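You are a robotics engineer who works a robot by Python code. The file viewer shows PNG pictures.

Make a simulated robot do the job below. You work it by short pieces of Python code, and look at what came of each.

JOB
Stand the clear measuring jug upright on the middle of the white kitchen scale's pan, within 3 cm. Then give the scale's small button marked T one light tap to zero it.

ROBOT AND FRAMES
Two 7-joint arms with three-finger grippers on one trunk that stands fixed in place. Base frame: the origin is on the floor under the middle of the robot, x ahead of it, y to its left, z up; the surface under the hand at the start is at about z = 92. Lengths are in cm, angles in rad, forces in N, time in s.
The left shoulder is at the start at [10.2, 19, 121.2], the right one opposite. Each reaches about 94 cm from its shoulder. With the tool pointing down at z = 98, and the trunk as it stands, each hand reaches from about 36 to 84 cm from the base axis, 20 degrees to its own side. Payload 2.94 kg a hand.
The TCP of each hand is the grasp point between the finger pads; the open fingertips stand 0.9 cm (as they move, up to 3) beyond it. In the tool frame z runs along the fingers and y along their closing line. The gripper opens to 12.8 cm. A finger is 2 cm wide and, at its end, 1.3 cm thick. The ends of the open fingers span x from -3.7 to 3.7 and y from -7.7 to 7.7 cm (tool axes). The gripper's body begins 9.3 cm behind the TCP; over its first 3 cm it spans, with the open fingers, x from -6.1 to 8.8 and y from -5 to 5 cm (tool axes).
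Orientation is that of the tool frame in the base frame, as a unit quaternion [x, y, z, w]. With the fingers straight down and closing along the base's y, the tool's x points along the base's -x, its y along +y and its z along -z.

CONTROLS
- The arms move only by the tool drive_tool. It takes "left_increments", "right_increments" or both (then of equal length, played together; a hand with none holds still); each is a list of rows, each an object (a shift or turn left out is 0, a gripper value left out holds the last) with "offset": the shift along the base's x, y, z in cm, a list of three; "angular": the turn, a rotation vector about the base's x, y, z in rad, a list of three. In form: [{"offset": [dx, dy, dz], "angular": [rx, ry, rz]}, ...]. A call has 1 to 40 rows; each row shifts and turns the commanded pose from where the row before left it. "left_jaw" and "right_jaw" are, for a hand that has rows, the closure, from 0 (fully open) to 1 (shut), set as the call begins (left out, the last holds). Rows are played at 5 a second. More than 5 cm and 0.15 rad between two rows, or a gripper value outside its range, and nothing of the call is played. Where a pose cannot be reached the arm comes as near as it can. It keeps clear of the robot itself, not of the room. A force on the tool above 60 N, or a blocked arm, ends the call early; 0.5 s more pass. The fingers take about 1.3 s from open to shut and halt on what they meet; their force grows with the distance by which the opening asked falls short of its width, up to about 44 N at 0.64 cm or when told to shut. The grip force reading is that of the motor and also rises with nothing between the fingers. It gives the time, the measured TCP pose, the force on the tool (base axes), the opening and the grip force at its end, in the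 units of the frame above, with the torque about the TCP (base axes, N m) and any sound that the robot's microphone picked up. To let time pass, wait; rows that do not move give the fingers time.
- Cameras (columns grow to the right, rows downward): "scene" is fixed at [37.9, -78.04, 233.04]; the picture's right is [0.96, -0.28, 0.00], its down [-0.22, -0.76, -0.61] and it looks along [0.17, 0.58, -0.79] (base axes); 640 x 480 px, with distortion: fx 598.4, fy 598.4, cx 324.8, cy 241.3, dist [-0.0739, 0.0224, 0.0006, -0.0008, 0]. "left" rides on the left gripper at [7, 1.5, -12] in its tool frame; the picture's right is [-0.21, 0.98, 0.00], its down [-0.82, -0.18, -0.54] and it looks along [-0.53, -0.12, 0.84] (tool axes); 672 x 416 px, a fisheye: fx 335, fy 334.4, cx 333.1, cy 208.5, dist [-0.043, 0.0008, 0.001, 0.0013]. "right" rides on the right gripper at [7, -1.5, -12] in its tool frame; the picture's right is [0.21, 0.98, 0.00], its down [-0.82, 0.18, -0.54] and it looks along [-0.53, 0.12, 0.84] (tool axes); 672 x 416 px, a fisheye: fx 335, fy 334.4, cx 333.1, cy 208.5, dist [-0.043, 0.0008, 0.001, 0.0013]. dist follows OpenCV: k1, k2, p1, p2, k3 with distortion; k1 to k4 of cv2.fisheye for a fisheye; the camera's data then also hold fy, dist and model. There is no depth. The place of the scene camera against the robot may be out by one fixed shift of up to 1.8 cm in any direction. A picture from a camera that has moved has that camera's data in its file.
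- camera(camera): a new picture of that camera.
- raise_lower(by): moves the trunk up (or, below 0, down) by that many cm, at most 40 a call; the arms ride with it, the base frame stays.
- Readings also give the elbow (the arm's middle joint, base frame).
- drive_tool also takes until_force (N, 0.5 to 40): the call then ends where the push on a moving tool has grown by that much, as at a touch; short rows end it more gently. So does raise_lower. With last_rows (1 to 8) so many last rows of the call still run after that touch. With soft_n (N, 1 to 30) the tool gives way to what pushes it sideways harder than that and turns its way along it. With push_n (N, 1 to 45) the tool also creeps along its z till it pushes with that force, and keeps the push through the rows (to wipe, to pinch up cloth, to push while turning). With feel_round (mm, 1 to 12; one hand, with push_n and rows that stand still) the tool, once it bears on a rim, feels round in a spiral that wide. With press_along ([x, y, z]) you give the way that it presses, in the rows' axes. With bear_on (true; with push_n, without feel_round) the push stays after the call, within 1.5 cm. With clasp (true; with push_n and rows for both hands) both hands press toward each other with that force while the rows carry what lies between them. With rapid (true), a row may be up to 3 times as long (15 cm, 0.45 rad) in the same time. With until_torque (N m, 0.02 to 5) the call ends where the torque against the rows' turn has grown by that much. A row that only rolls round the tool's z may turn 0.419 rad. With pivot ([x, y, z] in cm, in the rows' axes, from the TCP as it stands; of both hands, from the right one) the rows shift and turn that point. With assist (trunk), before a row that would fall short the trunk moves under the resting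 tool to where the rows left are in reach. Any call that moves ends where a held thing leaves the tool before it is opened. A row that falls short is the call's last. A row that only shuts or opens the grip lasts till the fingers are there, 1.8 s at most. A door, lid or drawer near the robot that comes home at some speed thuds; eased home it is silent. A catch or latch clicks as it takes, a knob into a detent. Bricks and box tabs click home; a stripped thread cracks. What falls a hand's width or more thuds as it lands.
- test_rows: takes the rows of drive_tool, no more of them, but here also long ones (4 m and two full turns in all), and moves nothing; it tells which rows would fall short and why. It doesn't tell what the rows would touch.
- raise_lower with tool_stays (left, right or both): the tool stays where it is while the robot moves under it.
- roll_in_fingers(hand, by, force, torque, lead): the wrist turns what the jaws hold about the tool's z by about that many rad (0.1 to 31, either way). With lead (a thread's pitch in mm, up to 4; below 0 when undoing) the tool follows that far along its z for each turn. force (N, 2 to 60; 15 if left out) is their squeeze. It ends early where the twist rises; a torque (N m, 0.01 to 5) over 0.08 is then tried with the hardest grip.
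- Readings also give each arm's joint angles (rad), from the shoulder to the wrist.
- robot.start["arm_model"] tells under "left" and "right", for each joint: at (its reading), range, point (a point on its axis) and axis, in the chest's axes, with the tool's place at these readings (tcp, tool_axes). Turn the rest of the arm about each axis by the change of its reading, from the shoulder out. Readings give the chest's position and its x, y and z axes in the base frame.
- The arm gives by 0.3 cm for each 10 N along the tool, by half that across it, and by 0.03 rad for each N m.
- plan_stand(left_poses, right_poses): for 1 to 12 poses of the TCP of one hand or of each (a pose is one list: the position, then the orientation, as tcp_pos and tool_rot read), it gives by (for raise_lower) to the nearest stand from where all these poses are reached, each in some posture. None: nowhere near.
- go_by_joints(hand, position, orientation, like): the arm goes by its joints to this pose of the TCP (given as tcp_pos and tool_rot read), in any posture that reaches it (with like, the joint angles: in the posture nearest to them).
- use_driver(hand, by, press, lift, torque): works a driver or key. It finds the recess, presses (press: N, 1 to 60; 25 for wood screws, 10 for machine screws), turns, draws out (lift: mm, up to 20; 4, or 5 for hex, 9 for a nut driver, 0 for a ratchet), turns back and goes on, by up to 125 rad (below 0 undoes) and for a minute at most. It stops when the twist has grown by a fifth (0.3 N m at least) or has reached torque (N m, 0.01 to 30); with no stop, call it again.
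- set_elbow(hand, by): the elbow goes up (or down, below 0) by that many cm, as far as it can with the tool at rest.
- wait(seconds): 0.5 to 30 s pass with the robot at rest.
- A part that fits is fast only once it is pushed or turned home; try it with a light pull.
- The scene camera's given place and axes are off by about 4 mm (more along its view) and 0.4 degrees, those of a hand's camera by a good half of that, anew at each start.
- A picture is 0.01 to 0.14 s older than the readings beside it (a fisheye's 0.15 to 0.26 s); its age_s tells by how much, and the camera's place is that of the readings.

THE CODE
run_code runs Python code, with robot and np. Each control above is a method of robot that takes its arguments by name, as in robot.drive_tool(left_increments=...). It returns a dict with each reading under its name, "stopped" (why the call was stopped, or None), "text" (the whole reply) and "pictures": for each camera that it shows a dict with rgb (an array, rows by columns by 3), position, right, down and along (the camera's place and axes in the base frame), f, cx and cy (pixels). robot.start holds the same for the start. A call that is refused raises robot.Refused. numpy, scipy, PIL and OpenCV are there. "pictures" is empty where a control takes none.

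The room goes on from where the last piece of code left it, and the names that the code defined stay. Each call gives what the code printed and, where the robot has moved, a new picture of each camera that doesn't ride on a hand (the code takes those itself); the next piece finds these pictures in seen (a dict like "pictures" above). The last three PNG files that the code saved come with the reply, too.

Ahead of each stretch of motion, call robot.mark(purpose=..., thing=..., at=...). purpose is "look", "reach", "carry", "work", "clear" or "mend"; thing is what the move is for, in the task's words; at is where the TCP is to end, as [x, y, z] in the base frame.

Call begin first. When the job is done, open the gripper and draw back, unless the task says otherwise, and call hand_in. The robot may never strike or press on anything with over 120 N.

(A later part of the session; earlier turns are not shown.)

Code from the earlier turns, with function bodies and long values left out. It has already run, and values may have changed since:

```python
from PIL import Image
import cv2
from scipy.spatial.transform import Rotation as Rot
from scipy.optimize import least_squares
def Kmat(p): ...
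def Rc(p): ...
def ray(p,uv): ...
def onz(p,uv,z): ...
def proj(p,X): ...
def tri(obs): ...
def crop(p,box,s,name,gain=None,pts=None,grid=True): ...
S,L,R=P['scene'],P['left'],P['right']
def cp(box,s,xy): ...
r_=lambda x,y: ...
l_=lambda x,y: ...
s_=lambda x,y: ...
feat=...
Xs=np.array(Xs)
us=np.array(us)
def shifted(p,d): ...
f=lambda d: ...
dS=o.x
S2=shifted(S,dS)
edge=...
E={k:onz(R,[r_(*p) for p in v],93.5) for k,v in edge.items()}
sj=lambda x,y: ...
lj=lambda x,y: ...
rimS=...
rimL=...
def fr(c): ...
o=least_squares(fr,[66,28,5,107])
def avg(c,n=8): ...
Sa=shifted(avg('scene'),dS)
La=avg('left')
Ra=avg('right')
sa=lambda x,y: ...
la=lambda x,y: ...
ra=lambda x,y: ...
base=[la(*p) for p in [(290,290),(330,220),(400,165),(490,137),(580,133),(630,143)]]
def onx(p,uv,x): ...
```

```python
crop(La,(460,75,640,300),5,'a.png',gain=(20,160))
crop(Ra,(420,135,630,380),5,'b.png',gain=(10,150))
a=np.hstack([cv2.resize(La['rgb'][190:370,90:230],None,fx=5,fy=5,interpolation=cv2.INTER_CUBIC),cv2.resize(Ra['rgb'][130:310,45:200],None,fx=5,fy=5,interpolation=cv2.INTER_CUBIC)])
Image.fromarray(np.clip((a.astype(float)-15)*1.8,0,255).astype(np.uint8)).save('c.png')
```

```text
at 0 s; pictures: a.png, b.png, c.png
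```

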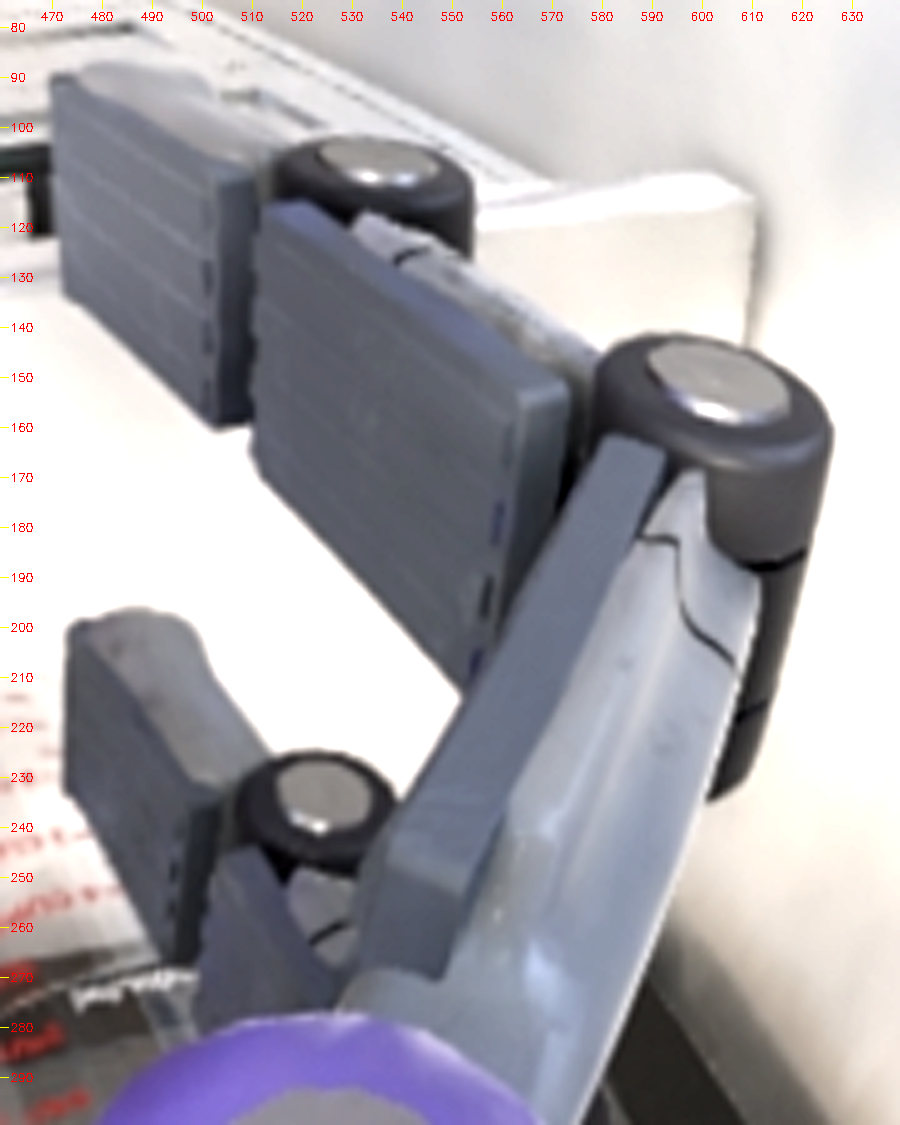

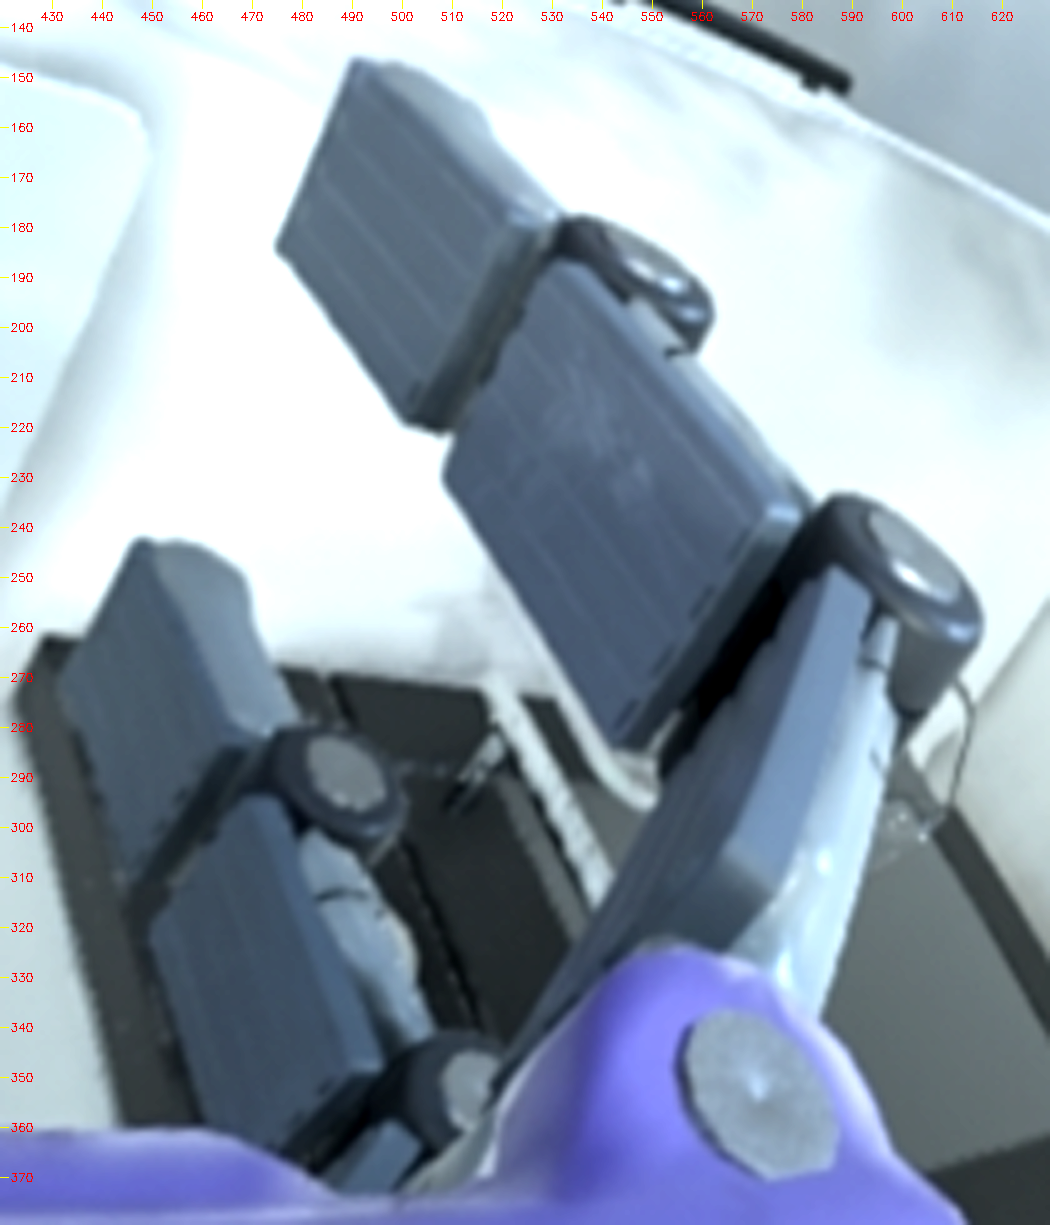

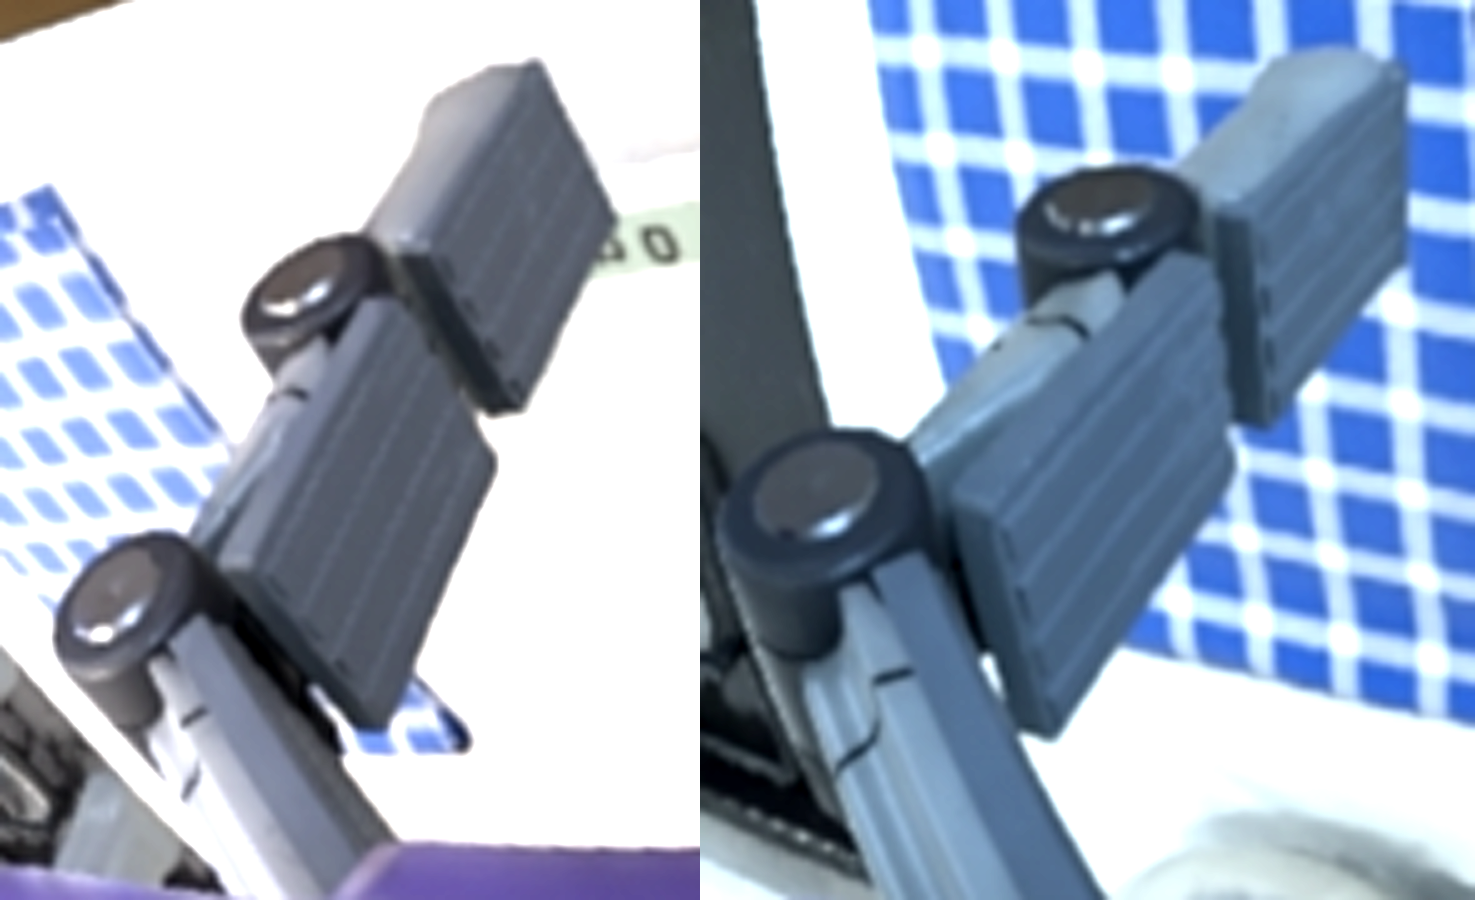

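```python
st=robot.start
def intool(p,pos,q):
    Rm=Rot.from_quat(q).as_matrix(); o=dict(p)
    o['position']=Rm.T@(p['position']-np.array(pos))
    for k in('right','down','along'): o[k]=Rm.T@p[k]
    return o
Lt=intool(La,st['left_tcp_pos'],st['left_tool_rot']);Rt=intool(Ra,st['right_tcp_pos'],st['right_tool_rot'])
print(Lt['position'],Rt['position'])
a_=lambda x,y:cp((460,75),5,(x,y)); b_=lambda x,y:cp((420,135),5,(x,y))
for k,(u,v) in {'f1 tip+':((51,78),(355,60)),'f1 tip-':((63,293),(277,248)),'f1 dist base+':((218,180),(518,222)),'f1 dist base-':((215,430),(405,422)),'f1 mid base+':((520,400),(772,520)),'f1 mid top+':((265,210),(545,262)),'knuckle1':((368,162),(643,268)),'knuckle2':((717,385),(910,560)),'prox pad top':((608,437),(832,566)),'prox pad base':((388,850),(725,845)),'f2 tip+':((68,625),(140,540)),'f2 tip-':((65,790),(62,690))}.items():
    print(k,tri([(Lt,a_(*u)),(Rt,b_(*v))]))
print('base joint',tri([(Lt,(526.5,314.5)),(Rt,b_(760,1092))]))
c1=lambda x,y:cp((90,190),5,(x,y)); c2=lambda x,y:cp((45,130),5,(x-700,y))
for k,(u,v) in {'t tip+':((540,62),(1405,68)),'t tip-':((617,217),(1407,262)),'t base-':((522,405),(1272,425)),'t mid base-':((385,725),(1055,740)),'k1':((303,288),(1097,205)),'k2':((118,598),(817,492)),'prox top':((200,615),(915,552))}.items():
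    print(k,tri([(Lt,c1(*u)),(Rt,c2(*v))]))
def ony(p,uv,y):
    d=ray(p,uv); o=np.array(p['position']); t=(y-o[1])/d[:,1]
    return o+d*t[:,None]
print('wall',onz(Sa,[(260,155),(328,142)],92),onz(Sa,[(130,340),(270,304)],0))
print('sill',ony(Sa,[(62,183),(60,200),(0,212)],62))
```

```text
[  6.92   1.48 -11.91] [  6.93  -1.59 -11.99]
f1 tip+ (array([3.48, 6.37, 0.84]), [0.15, 0.15])
f1 tip- (array([1.58, 6.3 , 0.72]), [0.12, 0.12])
f1 dist base+ (array([ 3.58,  6.25, -2.45]), [0.12, 0.12])
f1 dist base- (array([ 1.6 ,  6.37, -2.15]), [0.11, 0.11])
f1 mid base+ (array([ 3.73,  6.  , -6.24]), [0.07, 0.07])
f1 mid top+ (array([ 3.42,  6.49, -2.68]), [0.12, 0.12])
knuckle1 (array([ 3.77,  7.11, -3.04]), [0.09, 0.09])
knuckle2 (array([ 3.92,  6.9 , -6.7 ]), [0.07, 0.07])
prox pad top (array([ 3.76,  6.19, -6.69]), [0.08, 0.08])
prox pad base (array([ 3.62,  3.85, -8.66]), [0.01, 0.01])
f2 tip+ (array([-1.89,  6.34,  0.78]), [0.07, 0.07])
f2 tip- (array([-4.17,  6.47,  1.03]), [0.02, 0.02])
base joint (array([ 3.8 ,  3.03, -9.95]), [0.03, 0.03])
t tip+ (array([-0.24, -7.77,  2.98]), [0.11, 0.11])
t tip- (array([-2.46, -7.71,  2.92]), [0.05, 0.05])
t base- (array([-2.58, -7.97, -0.17]), [0.04, 0.04])
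t mid base- (array([-2.87, -8.29, -4.27]), [0.04, 0.04])
k1 (array([-0.55, -9.75, -0.23]), [0.11, 0.11])
k2 (array([ -0.9 , -10.27,  -4.33]), [0.03, 0.03])
prox top (array([-0.93, -9.01, -4.57]), [0.0, 0.0])
wall [[57.22 64.85 92.  ]
 [80.81 64.47 92.  ]] [[-9.68 63.25  0.  ]
 [53.65 64.15  0.  ]]
sill [[ -4.87  62.   100.26]
 [ -7.82  62.    93.36]
 [-26.17  62.    93.71]]
at 0 s; pictures: none, as the robot has not moved
```

```python
def ori(yaw,pitch,roll=0):
    # tool z along heading yaw, pitched down; roll about the horizontal heading (two-finger side down if >0)
    B=np.array([[0,0,1.],[0,1,0],[-1,0,0]])  # cols: x=-Z,y=Y,z=X
    return Rot.from_euler('z',yaw,degrees=True)*Rot.from_euler('x',-roll,degrees=True)*Rot.from_euler('y',pitch,degrees=True)*Rot.from_matrix(B)
print(ori(0,90).as_quat(),ori(-23,20,4).as_matrix())
def ease(n):
    t=np.linspace(0,1,n+1);return t*t*(3-2*t)
def bez(pts,s):
    pts=[np.array(p,float) for p in pts]
    while len(pts)>1: pts=[a*(1-s)+b*s for a,b in zip(pts,pts[1:])]
    return pts[0]
def torows(ps,Rs):
    return [{'offset':(ps[i+1]-ps[i]).tolist(),'angular':(Rs[i+1]*Rs[i].inv()).as_rotvec().tolist()} for i in range(len(ps)-1)]
def path(pts,R0,R1,n):
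    s=ease(n);rv=(R1*R0.inv()).as_rotvec()
    rows=torows([bez(pts,t) for t in s],[Rot.from_rotvec(rv*t)*R0 for t in s])
    assert max(np.linalg.norm(r['offset']) for r in rows)<5 and max(np.linalg.norm(r['angular']) for r in rows)<.15
    return rows
RG=ori(-23,20,4); zt=RG.as_matrix()[:,2]; hd=np.array([np.cos(np.radians(-23)),np.sin(np.radians(-23)),0])
J=np.array([71.9,32.5,100.5]);G=J+.6*hd;PRE=G-11*zt
p0=np.array(st['left_tcp_pos']);R0=Rot.from_quat(st['left_tool_rot'])
rows1=path([p0,p0+[5,9,-3],PRE-6*zt,PRE],R0,RG,16)
print(PRE,G)
print(robot.test_rows(left_increments=rows1)['text'])
wp=[PRE,G,G+[-7,0,5],np.array([65.5,5,105.5]),np.array([72.5,-3.4,105]),np.array([72.5,-3.4,102.2]),np.array([72.5,-3.4,102.2])-12*zt,np.array([56,18,112])]
print(robot.test_rows(left_increments=rows1+torows(wp,[RG]*len(wp)))['text'])
pr=np.array(st['right_tcp_pos']);Rr=Rot.from_quat(st['right_tool_rot'])
print(robot.test_rows(right_increments=path([pr,[63,-9,99]],Rr,ori(20,55),12))['text'])
```

```text
[0. 1. 0. 0.] [[-0.34  0.39  0.86]
 [ 0.07  0.92 -0.39]
 [-0.94 -0.07 -0.34]]
[ 63.04  36.55 104.25] [ 72.45  32.27 100.5 ]
every row is in reach
left hand would fall short: row 17, 20, 21, 22 (row 17: joint 7 at its end (1 is at the shoulder); short by 8.6 cm and 0.0 rad; another posture of the arm reaches the last pose; with assist the robot looks for a place from which the rows are in reach)
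every row is in reach
at 0 s; pictures: scene
```

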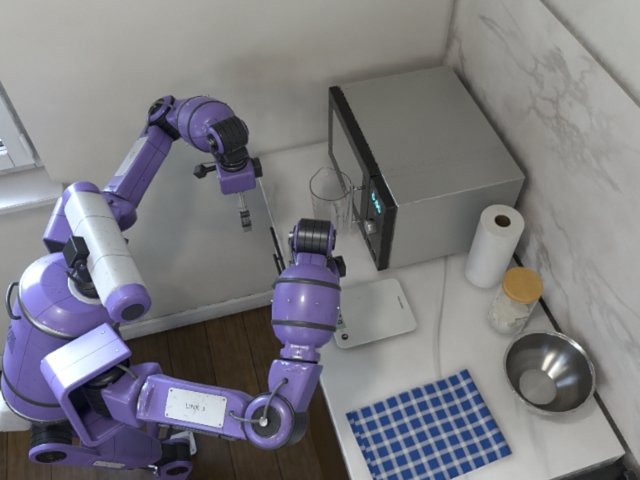

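```python
AM=st['arm_model'];CP=np.array(st['chest position']);CA=np.array(st['chest axes']).T
def fk(h,q,CP=CP,CA=CA):
    m=AM[h];Rm=np.eye(3);t=np.zeros(3);pts=[]
    for i in range(7):
        p=np.array(m['point'][i]);pts.append(CA@(Rm@p+t)+CP)
        Ri=Rot.from_rotvec(np.array(m['axis'][i])*(q[i]-m['at'][i])).as_matrix()
        t=Rm@(p-Ri@p)+t;Rm=Rm@Ri
    return CA@(Rm@np.array(m['tcp'])+t)+CP, Rot.from_matrix(CA@Rm@np.array(m['tool_axes']).T),np.array(pts)
qL=np.array(st['left_joint angles']);qR=np.array(st['right_joint angles'])
x,r,pts=fk('left',qL);print(x,r.as_quat(),pts)
def ik(h,pos,Rg,q0,ez=None,lim=False):
    def f(q):
        x,r,pts=fk(h,q);e=np.r_[x-pos,30*(r*Rg.inv()).as_rotvec(),0.05*(q-q0)]
        return e if ez is None else np.r_[e,0.2*(pts[3,2]-ez)]
    rg=np.array(AM[h]['range'])
    o=least_squares(f,np.clip(q0,rg[:,0]+1e-3,rg[:,1]-1e-3),bounds=(rg[:,0],rg[:,1])) if lim else least_squares(f,q0)
    return o.x,np.linalg.norm(o.fun[:6])
PL=np.array([72.5,-3.4,102.2])
for nm,pos in [('pre',PRE),('G',G),('mid',np.array([65.5,15,105])),('PL',PL),('back',PL-11*zt)]:
    for ez in (128,120,112,104,96):
        q,e=ik('left',pos,RG,np.array([1.5,1.2,-.7,1.6,0,1,-2.5]),ez);print(nm,ez,q,round(e,2),fk('left',q)[2][3])
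```

```text
[ 44.8   19.57 120.51] [-0.  1.  0.  0.] [[  7.12  12.57 119.75]
 [ 10.2   19.02 121.23]
 [ 16.27  27.92 123.03]
 [ 32.41  46.98 128.99]
 [ 38.04  39.2  134.75]
 [ 44.79  19.57 144.31]
 [ 44.79  19.57 138.82]]
pre 128 [-0.29  1.86  0.35  1.93 -1.6  -0.15 -2.95] 0.0 [ 14.11  54.73 127.97]
pre 120 [ 0.06  1.61  0.2   1.95 -1.54  0.13 -3.16] 0.0 [ 11.47  56.16 120.  ]
pre 112 [ 0.19  1.38  0.26  1.96 -1.67  0.38 -3.19] 0.0 [ 10.35  55.48 112.  ]
pre 104 [ 0.31  1.14  0.35  1.97 -1.76  0.65 -3.26] 0.0 [ 10.74  52.77 104.  ]
pre 96 [ 0.45  0.87  0.48  1.97 -1.87  0.95 -3.37] 0.0 [13.21 47.31 96.  ]
G 128 [ 1.97  1.63 -2.01  1.77 -1.29 -0.28 -3.19] 0.0 [ 26.18  51.17 127.98]
G 120 [ 1.08  1.59 -0.89  1.76 -2.97  0.06 -1.68] 0.01 [ 22.63  53.55 119.87]
G 112 [ 0.74  1.39 -0.36  1.75 -1.88  0.27 -2.97] 0.0 [ 20.67  53.37 112.  ]
G 104 [ 0.66  1.15 -0.06  1.74 -1.89  0.53 -3.19] 0.0 [ 19.96  50.76 104.  ]
G 96 [ 0.69  0.85  0.21  1.74 -1.99  0.83 -3.37] 0.0 [20.96 44.78 96.01]
mid 128 [ 1.96  1.56 -1.79  2.24 -3.24  0.63 -1.2 ] 0.0 [ 28.76  49.76 127.98]
mid 120 [ 1.32  1.51 -1.02  2.23 -2.95  0.64 -1.64] 0.0 [ 26.74  51.71 119.99]
mid 112 [ 0.98  1.35 -0.56  2.22 -2.74  0.71 -2.03] 0.0 [ 25.21  51.47 112.  ]
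mid 104 [ 0.82  1.12 -0.29  2.21 -2.6   0.83 -2.36] 0.0 [ 24.06  48.98 104.  ]
mid 96 [ 0.76  0.84 -0.08  2.2  -2.53  1.   -2.68] 0.0 [23.32 43.49 96.  ]
PL 128 [ 2.15  0.96 -1.92  1.92 -3.11  0.86 -1.05] 0.0 [ 43.23  33.2  127.99]
PL 120 [ 1.84  0.99 -1.52  1.92 -3.03  0.88 -1.41] 0.0 [ 42.19  36.63 119.99]
PL 112 [ 1.56  0.94 -1.15  1.92 -2.97  0.92 -1.74] 0.0 [ 40.46  37.48 112.  ]
PL 104 [ 1.33  0.8  -0.83  1.91 -2.94  0.97 -2.07] 0.0 [ 38.03  35.86 104.  ]
PL 96 [ 1.14  0.57 -0.52  1.9  -2.94  1.03 -2.44] 0.0 [34.6  30.88 96.  ]
back 128 [ 2.08  1.19 -1.78  2.3  -3.06  1.03 -1.21] 0.0 [ 38.88  40.65 127.99]
back 120 [ 1.72  1.19 -1.36  2.3  -2.99  1.06 -1.5 ] 0.0 [ 37.77  42.99 119.99]
back 112 [ 1.42  1.1  -0.99  2.29 -2.93  1.11 -1.78] 0.0 [ 36.21  43.19 112.  ]
back 104 [ 1.2   0.94 -0.7   2.28 -2.9   1.17 -2.06] 0.0 [ 34.16  41.19 104.  ]
back 96 [ 1.03  0.7  -0.45  2.27 -2.89  1.24 -2.37] 0.0 [31.37 36.28 96.  ]
at 0 s; pictures: none, as the robot has not moved
```

```python
def head(y): return np.array([np.cos(np.radians(y)),np.sin(np.radians(y)),0])
def whole(yg,yp,pitch,zg=100.5,ypre=None,back=10):
    RG=ori(yg,pitch,4);RP=ori(yp,pitch,4);zt=RG.as_matrix()[:,2]
    G=np.array([71.9,32.5,zg])+.5*head(yg);PRE=G-back*zt
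    PL=np.array([72,-3.2,zg+1.6])+.5*head(yp)
    Rpre=RG if ypre is None else ori(ypre,pitch,4)
    rows=path([p0,p0+[5,6,-3],PRE-6*zt,PRE],R0,Rpre,15)
    wp=[PRE,G,G+[-7,0,4],np.array([65.5,10,zg+5]),PL+[0,0,3],PL,PL-11*RP.as_matrix()[:,2],np.array([58,18,110])]
    Rs=[Rpre,RG,RG,ori((yg+yp)/2,pitch,4),RP,RP,RP,RP]
    return rows+torows(wp,Rs),wp,Rs
for yg,yp,pitch in [(-5,-25,25),(-10,-30,25),(-15,-30,25),(-15,-40,22),(-10,-10,25),(-20,-35,25),(-10,-25,30),(0,-20,25)]:
    rows,wp,Rs=whole(yg,yp,pitch)
    print(yg,yp,pitch,robot.test_rows(left_increments=rows)['text'])
    for i in (0,1,3,5,6):
        print('    ',i,[ik('left',wp[i],Rs[i],np.array([1.2,1.2,-.7,1.9,-2.3,.6,-2.3]),ez)[0][4:] for ez in (120,110,100)])
```

```text
-5 -25 25 left hand would fall short: row 14 (row 14: joint 5 at its end (1 is at the shoulder); short by 0.3 cm and 0.017 rad; another posture of the arm reaches the last pose; with assist the robot looks for a place from which the rows are in reach)
     0 [array([-2.68,  0.64, -1.85]), array([-2.51,  0.81, -2.26]), array([-2.45,  1.02, -2.6 ])]
     1 [array([-2.83,  0.55, -1.67]), array([-2.61,  0.68, -2.19]), array([-2.53,  0.88, -2.61])]
     3 [array([-2.81,  1.01, -1.63]), array([-2.75,  1.12, -1.96]), array([-2.75,  1.25, -2.3 ])]
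     5 [array([-2.85,  0.82, -1.59]), array([-2.78,  0.93, -1.99]), array([-2.78,  1.05, -2.38])]
     6 [array([-2.77,  1.  , -1.68]), array([-2.71,  1.12, -2.01]), array([-2.71,  1.27, -2.35])]
-10 -30 25 left hand would fall short: row 14 (row 14: joint 5 at its end (1 is at the shoulder); short by 0.4 cm and 0.035 rad; another posture of the arm reaches the last pose; with assist the robot looks for a place from which the rows are in reach)
     0 [array([-2.54,  0.5 , -2.03]), array([-2.34,  0.7 , -2.46]), array([-2.29,  0.96, -2.77])]
     1 [array([-2.76,  0.42, -1.79]), array([-2.45,  0.59, -2.37]), array([-2.38,  0.83, -2.77])]
     3 [array([-2.78,  0.88, -1.7 ]), array([-2.67,  1.  , -2.06]), array([-2.65,  1.17, -2.4 ])]
     5 [array([-2.82,  0.7 , -1.66]), array([-2.7 ,  0.82, -2.1 ]), array([-2.67,  0.98, -2.51])]
     6 [array([-2.71,  0.85, -1.78]), array([-2.61,  0.99, -2.13]), array([-2.59,  1.17, -2.47])]
-15 -30 25 left hand would fall short: row 14, 15, 16, 17 (row 14: joint 5 at its end (1 is at the shoulder); short by 0.4 cm and 0.035 rad; another posture of the arm reaches the last pose; with assist the robot looks for a place from which the rows are in reach)
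     0 [array([-2.3 ,  0.37, -2.31]), array([-2.12,  0.63, -2.7 ]), array([-2.12,  0.93, -2.96])]
     1 [array([-2.61,  0.3 , -1.98]), array([-2.25,  0.52, -2.6 ]), array([-2.22,  0.81, -2.96])]
     3 [array([-2.75,  0.81, -1.75]), array([-2.63,  0.95, -2.12]), array([-2.59,  1.13, -2.46])]
     5 [array([-2.82,  0.7 , -1.66]), array([-2.7 ,  0.82, -2.1 ]), array([-2.67,  0.98, -2.51])]
     6 [array([-2.71,  0.85, -1.78]), array([-2.61,  0.99, -2.13]), array([-2.59,  1.17, -2.47])]
-15 -40 22 left hand would fall short: row 13, 14, 15, 16, 17, 18, 19, 20, 21, 22 (row 13: joint 5 at its end (1 is at the shoulder); short by 0.8 cm and 0.052 rad; another posture of the arm reaches the last pose; with assist the robot looks for a place from which the rows are in reach)
     0 [array([-2.55,  0.31, -2.08]), array([-2.21,  0.54, -2.64]), array([-2.14,  0.83, -2.95])]
     1 [array([-2.91,  0.28, -1.69]), array([-2.35,  0.45, -2.51]), array([-2.24,  0.72, -2.93])]
     3 [array([-2.83,  0.66, -1.74]), array([-2.62,  0.79, -2.18]), array([-2.52,  0.98, -2.55])]
     5 [array([-2.88,  0.43, -1.7 ]), array([-2.54,  0.58, -2.31]), array([-2.43,  0.8 , -2.76])]
     6 [array([-2.68,  0.51, -1.93]), array([-2.42,  0.69, -2.39]), array([-2.34,  0.93, -2.74])]
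-10 -10 25 left hand would fall short: row 14 (row 14: joint 5 at its end (1 is at the shoulder); short by 0.4 cm and 0.035 rad; another posture of the arm reaches the last pose; with assist the robot looks for a place from which the rows are in reach)
     0 [array([-2.54,  0.5 , -2.03]), array([-2.34,  0.7 , -2.46]), array([-2.29,  0.96, -2.77])]
     1 [array([-2.76,  0.42, -1.79]), array([-2.45,  0.59, -2.37]), array([-2.38,  0.83, -2.77])]
     3 [array([-2.83,  1.14, -1.56]), array([-2.81,  1.24, -1.88]), array([-2.84,  1.35, -2.22])]
     5 [array([-2.85,  1.17, -1.42]), array([-2.93,  1.25, -1.76]), array([-3.04,  1.31, -2.12])]
     6 [array([-2.81,  1.44, -1.46]), array([-2.89,  1.53, -1.76]), array([-3.01,  1.6 , -2.1 ])]
-20 -35 25 left hand would fall short: row 14, 15, 16 (row 14: the arm can't take that pose from this posture; short by 0.4 cm and 0.035 rad; another posture of the arm reaches the last pose; with assist the robot looks for a place from which the rows are in reach)
     0 [array([-1.89,  0.29, -2.76]), array([-1.87,  0.6 , -2.98]), array([-1.95,  0.93, -3.15])]
     1 [array([-2.27,  0.2 , -2.36]), array([-2.  ,  0.48, -2.88]), array([-2.06,  0.81, -3.14])]
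     3 [array([-2.68,  0.68, -1.86]), array([-2.52,  0.84, -2.25]), array([-2.47,  1.06, -2.59])]
     5 [array([-2.77,  0.57, -1.75]), array([-2.58,  0.72, -2.23]), array([-2.54,  0.92, -2.64])]
     6 [array([-2.63,  0.69, -1.91]), array([-2.48,  0.87, -2.28]), array([-2.45,  1.09, -2.61])]
-10 -25 30 every row is in reach
     0 [array([-2.26,  0.59, -2.27]), array([-2.2 ,  0.84, -2.56]), array([-2.23,  1.13, -2.81])]
     1 [array([-2.45,  0.47, -2.08]), array([-2.3,  0.7, -2.5]), array([-2.33,  0.97, -2.83])]
     3 [array([-2.62,  0.97, -1.79]), array([-2.57,  1.13, -2.1 ]), array([-2.6 ,  1.32, -2.42])]
     5 [array([-2.66,  0.83, -1.75]), array([-2.64,  0.99, -2.1 ]), array([-2.69,  1.16, -2.47])]
     6 [array([-2.56,  1.03, -1.82]), array([-2.55,  1.21, -2.12]), array([-2.61,  1.4 , -2.43])]
0 -20 25 every row is in reach
     0 [array([-2.75,  0.79, -1.72]), array([-2.64,  0.93, -2.1 ]), array([-2.59,  1.1 , -2.45])]
     1 [array([-2.88,  0.68, -1.59]), array([-2.72,  0.79, -2.05]), array([-2.67,  0.94, -2.46])]
     3 [array([-2.83,  1.14, -1.56]), array([-2.81,  1.24, -1.88]), array([-2.84,  1.35, -2.22])]
     5 [array([-2.86,  0.94, -1.52]), array([-2.84,  1.03, -1.89]), array([-2.88,  1.13, -2.28])]
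     6 [array([-2.8 ,  1.15, -1.59]), array([-2.78,  1.26, -1.91]), array([-2.82,  1.38, -2.25])]
at 0 s; pictures: scene
```

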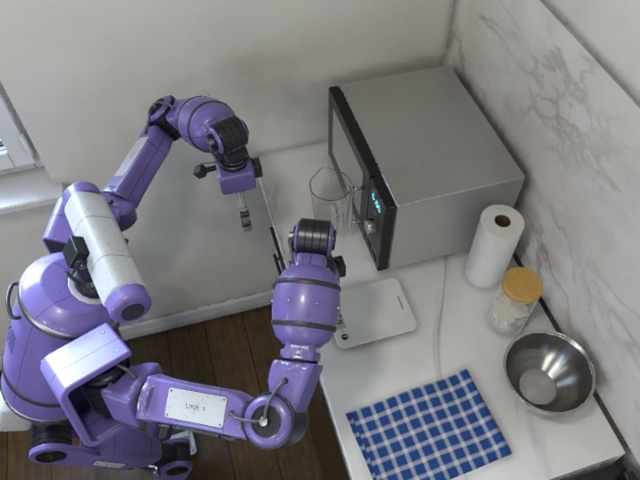

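```python
YG,YP,PI_=-10,-25,29
RG=ori(YG,PI_,4);RP=ori(YP,PI_,4);zt=RG.as_matrix()[:,2]
G=np.array([71.9,32.5,100.8])+.3*head(YG);PRE=G-9*head(YG)+[0,0,3]
rows1=path([p0,p0+[6,6,-4],PRE-4*head(YG)+[0,0,3],PRE],R0,RG,14)
t=robot.test_rows(left_increments=rows1+torows([PRE,G],[RG,RG]))['text'];print(t,PRE)
if t.startswith('every'):
    robot.mark(purpose='reach',thing='clear measuring jug',at=G.tolist())
    r=robot.drive_tool(left_increments=rows1,left_jaw=0);print(r['text'])
    L1=avg('left',6)
    def ring(c,rad,z,n=72):
        a=np.linspace(0,2*np.pi,n,endpoint=False);return np.c_[c[0]+rad*np.cos(a),c[1]+rad*np.sin(a),np.full(n,z)]
    crop(L1,(0,0,672,416),2,'a.png',grid=False,pts=proj(L1,np.r_[ring((71.92,32.54),5.96,106.44),ring((71.92,32.54),4.85,91.9)]))
```

```text
every row is in reach [ 63.33  34.01 103.8 ]
clock: 3.5
left_tcp_pos: [63.25, 34.08, 103.83]
left_tool_rot: [0.057, 0.86, -0.075, 0.501]
left_force: [-0.2, -0.8, -1.4]
left_ft_torque: [-0.03, 0.02, 0.01]
left_width: 12.81
left_grip_force: 0.0
left_joint angles: [1.107, 1.906, -0.946, 2.15, -2.78, 0.38, -1.58]
left_elbow: [16.6, 53.83, 129.31]
right_tcp_pos: [55.01, -12.01, 119.87]
right_tool_rot: [0.0, 1.0, 0.0, 0.002]
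right_force: [0.0, 0.7, 0.1]
right_ft_torque: [-0.01, 0.02, -0.02]
right_width: 12.78
right_grip_force: 0.0
right_joint angles: [2.03, 1.108, -0.878, 1.719, -1.321, 2.009, -1.981]
right_elbow: [40.02, -38.34, 128.68]
left joints allow a turn about the tool's z of: [1.396, -4.538]
trunk travel left (down, up): [-41.4, 13.3]
chest position: [5.23, 0.03, 120.6]
chest axes: [[0.8855, 0.0, -0.4647], [0.0, 1.0, 0.0], [0.4647, 0.0, 0.8855]]
at 3 s; pictures: scene, a.png
```

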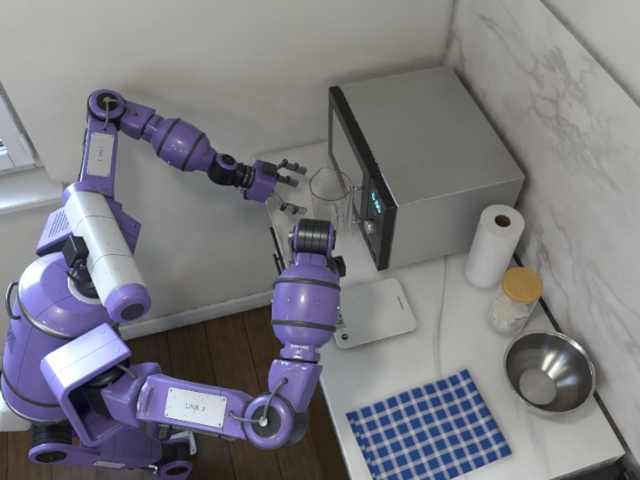

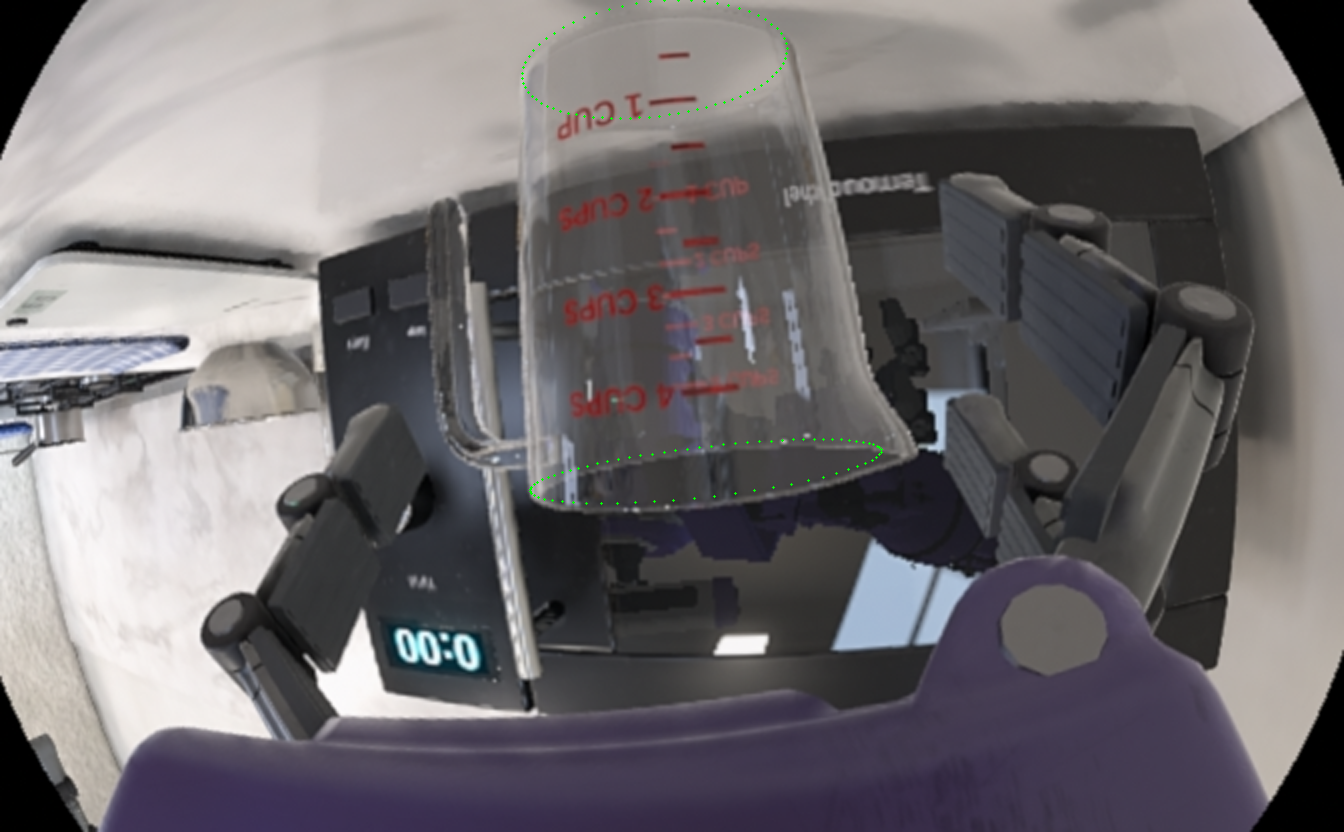

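```python
crop(L1,(200,0,470,270),4,'a.png',gain=(20,200))
```

```text
at 3 s; pictures: a.png
```

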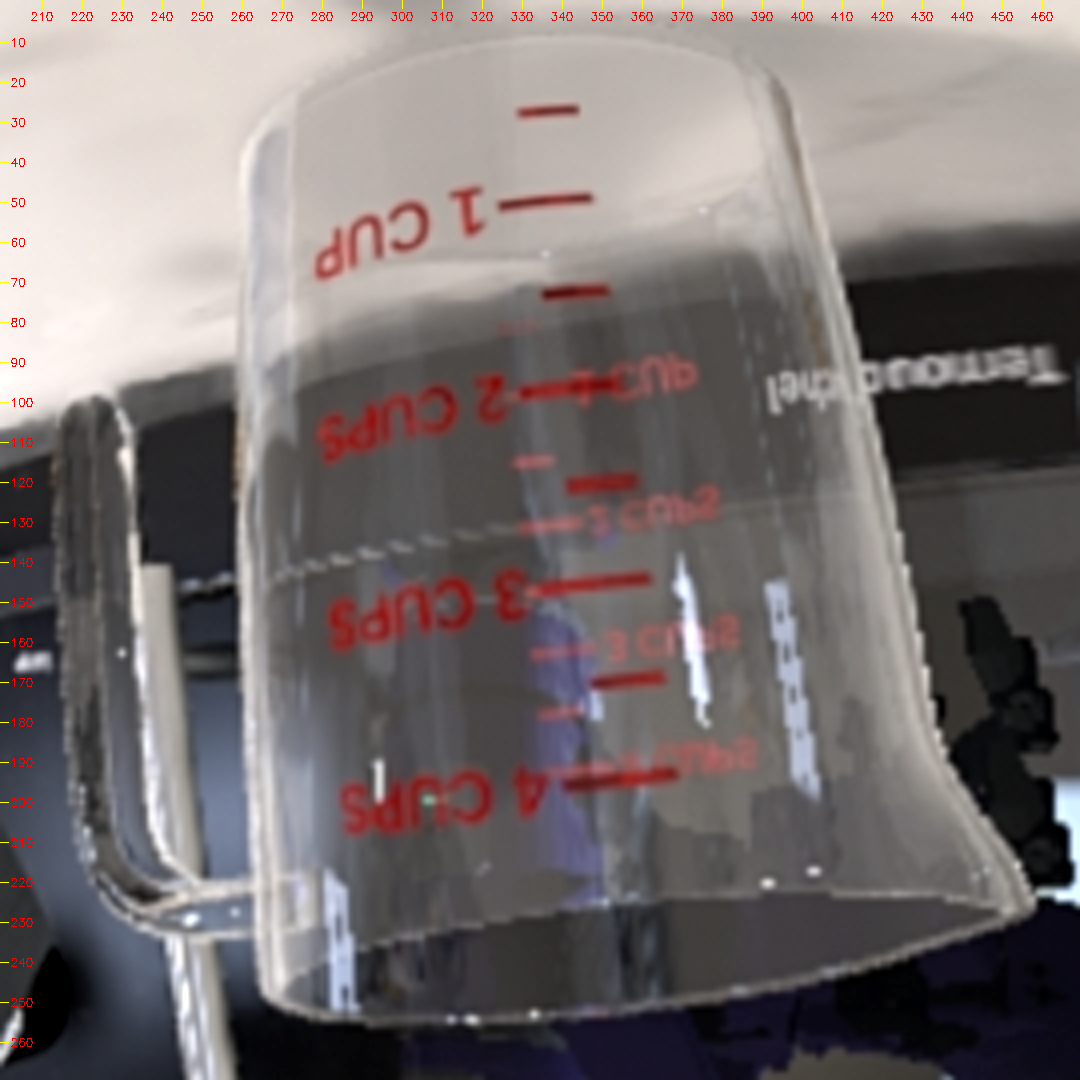

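```python
j_=lambda x,y:cp((200,0),4,(x,y))
sil=[j_(*p) for p in [(241,170),(239,300),(236,420),(237,520),(240,620),(245,740),(251,860),(259,975),(792,100),(828,240),(860,380),(885,480),(911,600),(930,700)]]
rim1=[j_(*p) for p in [(300,1013),(400,1024),(530,1019),(640,1006),(740,992),(360,953),(500,917),(640,900),(760,892)]]
bot1=[j_(*p) for p in [(290,98),(400,58),(560,34),(680,42),(750,60)]]
def silres(p,uv,c):
    out=[]
    for d in ray(p,uv):
        t=np.linspace(5,60,2200);X=p['position']+t[:,None]*d
        e=np.hypot(X[:,0]-c[0],X[:,1]-c[1])-(c[2]+c[3]*(X[:,2]-100));i=e.argmin();out.append((e[i],X[i,2]))
    return np.array(out)
def ringres(p,uv,c,z):
    pr=proj(p,ring(c,c[2]+c[3]*(z-100),z,1500));return np.array([np.linalg.norm(pr-u,axis=1).min() for u in uv])
def fj(c): return np.r_[silres(L1,sil,c)[:,0]*15,ringres(L1,rim1,c,c[4]),ringres(L1,bot1,c,c[5])*.5,ringres(La,rimL,c-[0,0,.1,0,0,0],c[4])*.7,ringres(Sa,rimS,c-[0,0,.1,0,0,0],c[4])]
o=least_squares(fj,np.array([71.9,32.5,5.6,.07,106.5,92]),diff_step=1e-4);cj=o.x;print(cj.round(3).tolist(),o.fun)
print('spout',silres(L1,[j_(945,750),j_(990,820),j_(1035,900)],cj))
print('handle',onx(L1,[j_(90,395),j_(55,500),j_(70,750),j_(110,910),j_(200,938)],71.1),onx(L1,[j_(136,480),j_(150,730),j_(175,850),j_(220,880)],72.7))
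for pitch,zg,fw in [(29,100.8,.3),(29,100,0),(27,99.8,0),(26,99.6,0),(25,99.6,0),(27,100,-.2)]:
    Rm=ori(YG,pitch,4).as_matrix();g=np.r_[cj[:2],zg]+fw*head(YG)
    rim=(ring(cj,cj[2]+cj[3]*(cj[4]-100),cj[4])-g)@Rm
    pts=[]
    for z in np.arange(92,cj[4],.1):
        a=np.linspace(-np.pi,np.pi,360);rad=cj[2]+cj[3]*(z-100)+1.15*max(0,(z-103.7)/2.8)*np.clip(1-abs(a-1.52)/.6,0,1)
        pts.append(np.c_[cj[0]+rad*np.cos(a),cj[1]+rad*np.sin(a),np.full(360,z)])
    T=(np.vstack(pts)-g)@Rm
    m=lambda lo,hi:T[(T[:,0]>lo)&(T[:,0]<hi)&(T[:,2]<1.6)]
    print(pitch,zg,fw,'rim z',rim[:,2].min().round(2),'upper',m(-3.7,-1.7)[:,1].max().round(2),'lower',m(1.7,3.7)[:,1].max().round(2),'thumb',m(-1,1)[:,1].min().round(2),'body low',(g+Rm@[8.8,5,-9.3])[2].round(1))
```

```text
[71.836, 32.588, 5.528, 0.07, 106.621, 92.613] [-0.67 -0.73  0.    0.06 -0.06 -0.16 -0.08 -0.17  1.7   0.44 -0.72 -0.44
 -0.46 -0.63  0.24  0.46  0.22  0.38  0.16  1.76  0.2   0.12  0.5   0.87
  0.53  0.73  0.15  0.95  1.08  0.97  0.95  0.73  0.31  0.26  0.23  0.27
  0.38  0.05  0.4   0.01  0.76  0.85  0.64  0.65  0.78  1.05  0.33  0.1
  0.03  0.17]
spout [[  0.05 103.97]
 [  0.59 105.15]
 [  1.12 106.47]]
handle [[ 71.1   23.8   95.25]
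 [ 71.1   22.81  97.17]
 [ 71.1   22.64 102.09]
 [ 71.1   23.11 105.22]
 [ 71.1   25.05 105.88]] [[ 72.7   23.74  96.75]
 [ 72.7   23.53 101.85]
 [ 72.7   23.78 104.28]
 [ 72.7   24.72 104.96]]
29 100.8 0.3 rim z -8.32 upper 6.12 lower 5.57 thumb -5.82 body low 97.3
29 100 0 rim z -8.44 upper 5.68 lower 5.51 thumb -5.75 body low 96.5
27 99.8 0 rim z -8.43 upper 5.55 lower 5.5 thumb -5.73 body low 95.8
26 99.6 0 rim z -8.46 upper 5.49 lower 5.49 thumb -5.7 body low 95.4
25 99.6 0 rim z -8.39 upper 5.49 lower 5.49 thumb -5.7 body low 95.2
27 100 -0.2 rim z -8.16 upper 5.6 lower 5.51 thumb -5.73 body low 96.0
at 3 s; pictures: none, as the robot has not moved
```

```python
RG2=ori(YG,27,4);RP=ori(YP,27,4)
G=np.r_[cj[:2],99.7]-0.1*RG2.as_matrix()[:,1]
rows2=path([PRE,G-4.5*head(YG)+[0,0,.3],G],RG,RG2,9)
PL=np.array([72.0,-3.2,101.4])
wp=[G,G+[-6.5,0,3.5],np.array([65.3,10,104]),PL+[0,0,2.5],PL,PL-10*head(YP)+[0,0,3],np.array([58,18,110])]
t=robot.test_rows(left_increments=rows2+torows(wp,[RG2,RG2,ori(-18,27,4),RP,RP,RP,ori(-15,35,0)]))['text'];print(t)
if t.startswith('every'):
    robot.mark(purpose='reach',thing='clear measuring jug',at=G.tolist())
    r=robot.drive_tool(left_increments=rows2);print(r['text'])
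    L2=avg('left',3);crop(L2,(0,0,672,416),2,'a.png',grid=False,pts=proj(L2,np.r_[ring(cj,5.53,100),ring(cj,6,106.6)]))
    crop(avg('scene',3),(260,140,400,260),7,'b.png')
```

```text
every row is in reach
clock: 5.5
left_tcp_pos: [71.83, 32.41, 99.63]
left_tool_rot: [0.057, 0.852, -0.075, 0.515]
left_force: [0.4, -0.1, 0.1]
left_ft_torque: [-0.02, -0.04, 0.0]
left_width: 12.81
left_grip_force: 0.0
left_joint angles: [1.166, 1.593, -0.942, 1.887, -2.698, 0.422, -1.827]
left_elbow: [23.51, 53.11, 120.77]
right_tcp_pos: [55.03, -12.02, 119.84]
right_tool_rot: [0.0, 1.0, 0.0, 0.002]
right_force: [0.9, -0.1, 0.2]
right_ft_torque: [0.02, -0.01, 0.01]
right_width: 12.78
right_grip_force: 0.0
right_joint angles: [2.025, 1.108, -0.88, 1.721, -1.323, 2.007, -1.981]
right_elbow: [40.24, -38.47, 128.85]
left joints allow a turn about the tool's z of: [1.396, -6.283]
trunk travel left (down, up): [-41.4, 13.3]
chest position: [5.34, -0.02, 120.8]
chest axes: [[0.8862, 0.0001, -0.4633], [0.0, 1.0, 0.0001], [0.4633, 0.0, 0.8862]]
at 6 s; pictures: scene, a.png, b.png
```

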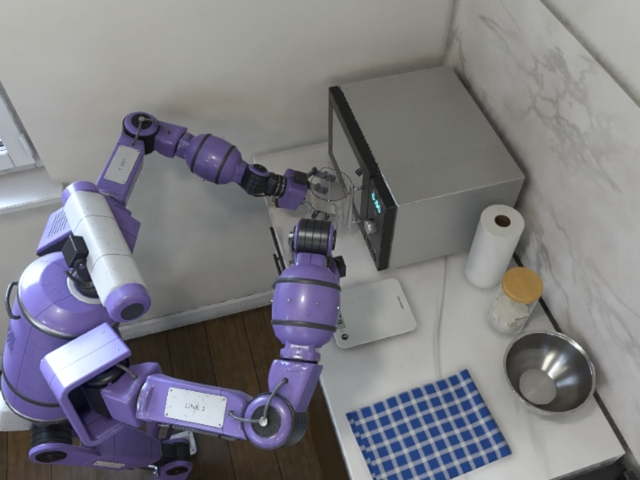

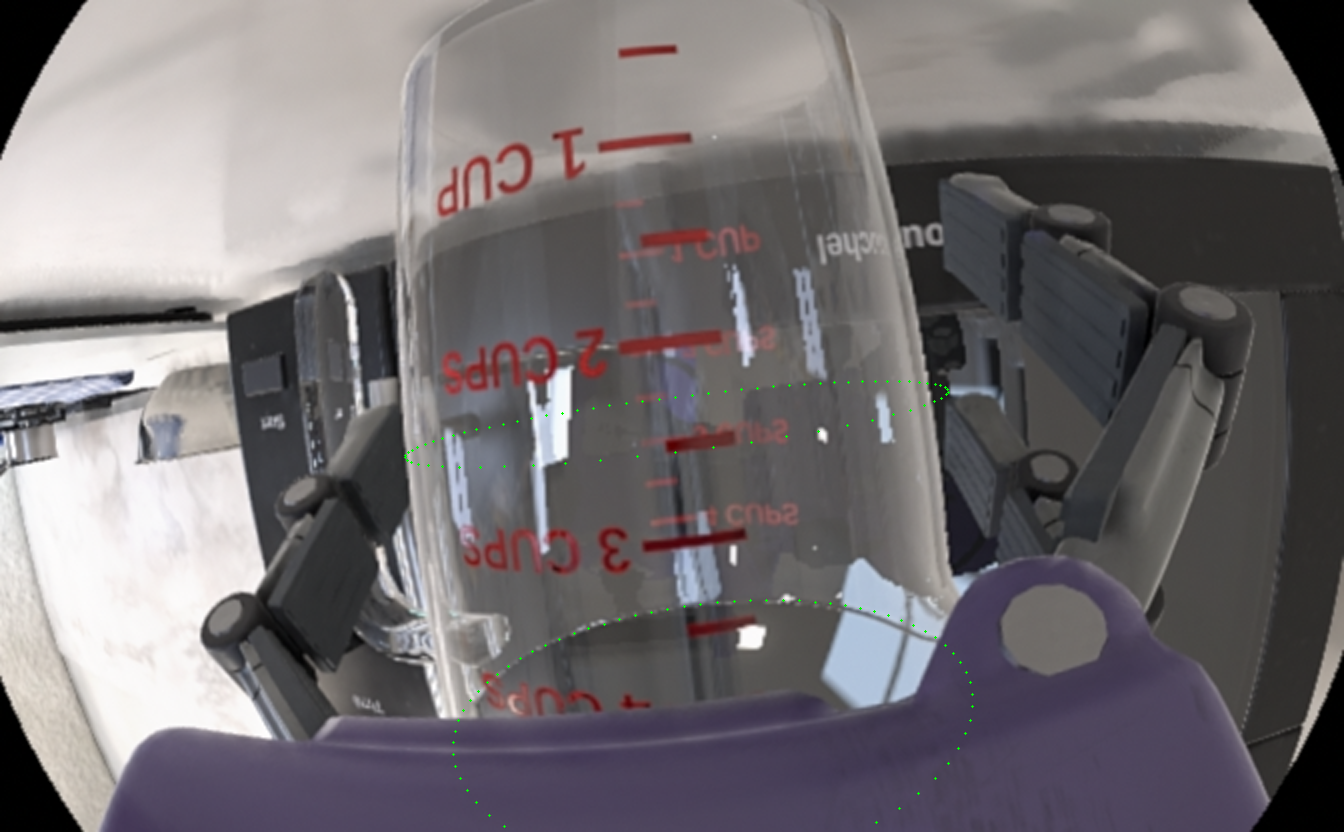

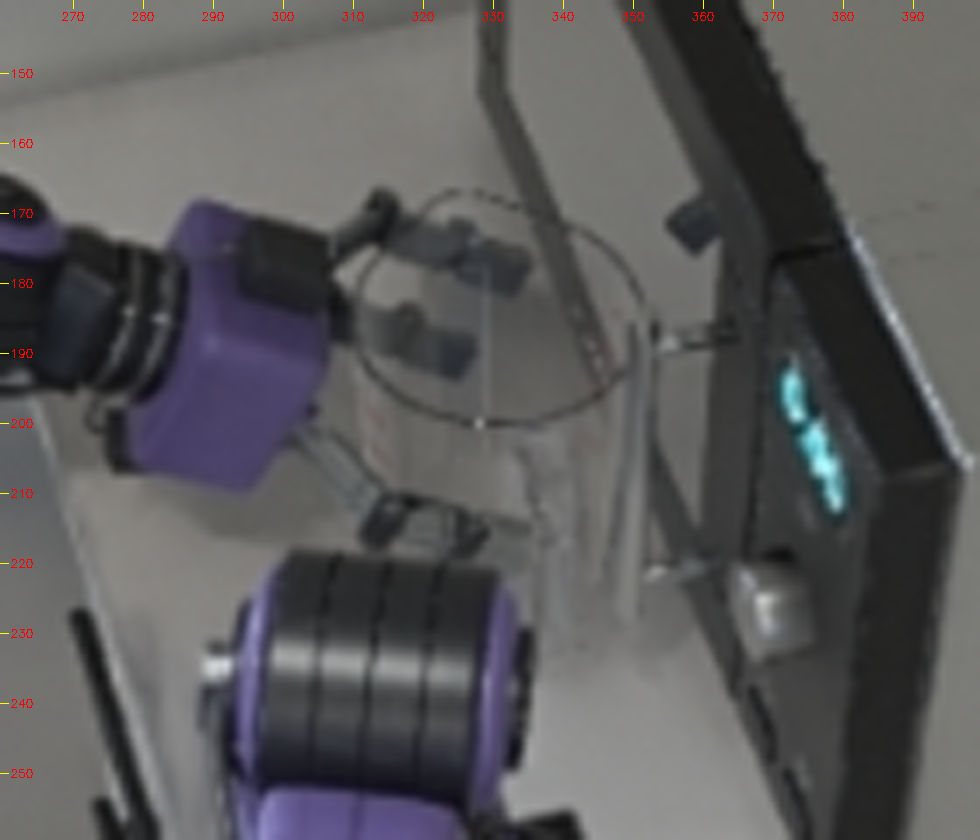

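```python
r=robot.drive_tool(left_increments=[{}],left_jaw=0.17);print(r['text'])
L3=avg('left',3);crop(L3,(0,0,672,416),2,'a.png',grid=False,pts=proj(L3,np.r_[ring(cj,5.53,100),ring(cj,6,106.6)]))
crop(avg('scene',3),(260,140,400,260),7,'b.png')
```

```text
clock: 6.5
left_tcp_pos: [71.69, 32.44, 99.7]
left_tool_rot: [0.056, 0.852, -0.076, 0.515]
left_force: [-0.8, 0.1, 0.9]
left_mean force: [-0.35, 0.08, 0.55]
left_ft_torque: [-0.16, -0.02, -0.07]
left_width: 11.92
left_grip_force: 43.5
left_joint angles: [1.164, 1.597, -0.941, 1.888, -2.7, 0.419, -1.824]
left_elbow: [23.22, 53.26, 120.91]
right_tcp_pos: [55.0, -12.01, 119.87]
right_tool_rot: [0.0, 1.0, 0.0, 0.002]
right_force: [1.1, 0.1, -1.1]
right_mean force: [-0.04, 0.09, -0.11]
right_ft_torque: [0.02, -0.01, 0.02]
right_width: 12.78
right_grip_force: 0.0
right_joint angles: [2.025, 1.107, -0.88, 1.721, -1.323, 2.007, -1.981]
right_elbow: [40.24, -38.47, 128.85]
left joints allow a turn about the tool's z of: [1.396, -6.283]
trunk travel left (down, up): [-41.4, 13.3]
chest position: [5.31, -0.02, 120.81]
chest axes: [[0.8863, 0.0, -0.4631], [0.0, 1.0, 0.0], [0.4631, 0.0, 0.8863]]
at 7 s; pictures: scene, a.png, b.png
```

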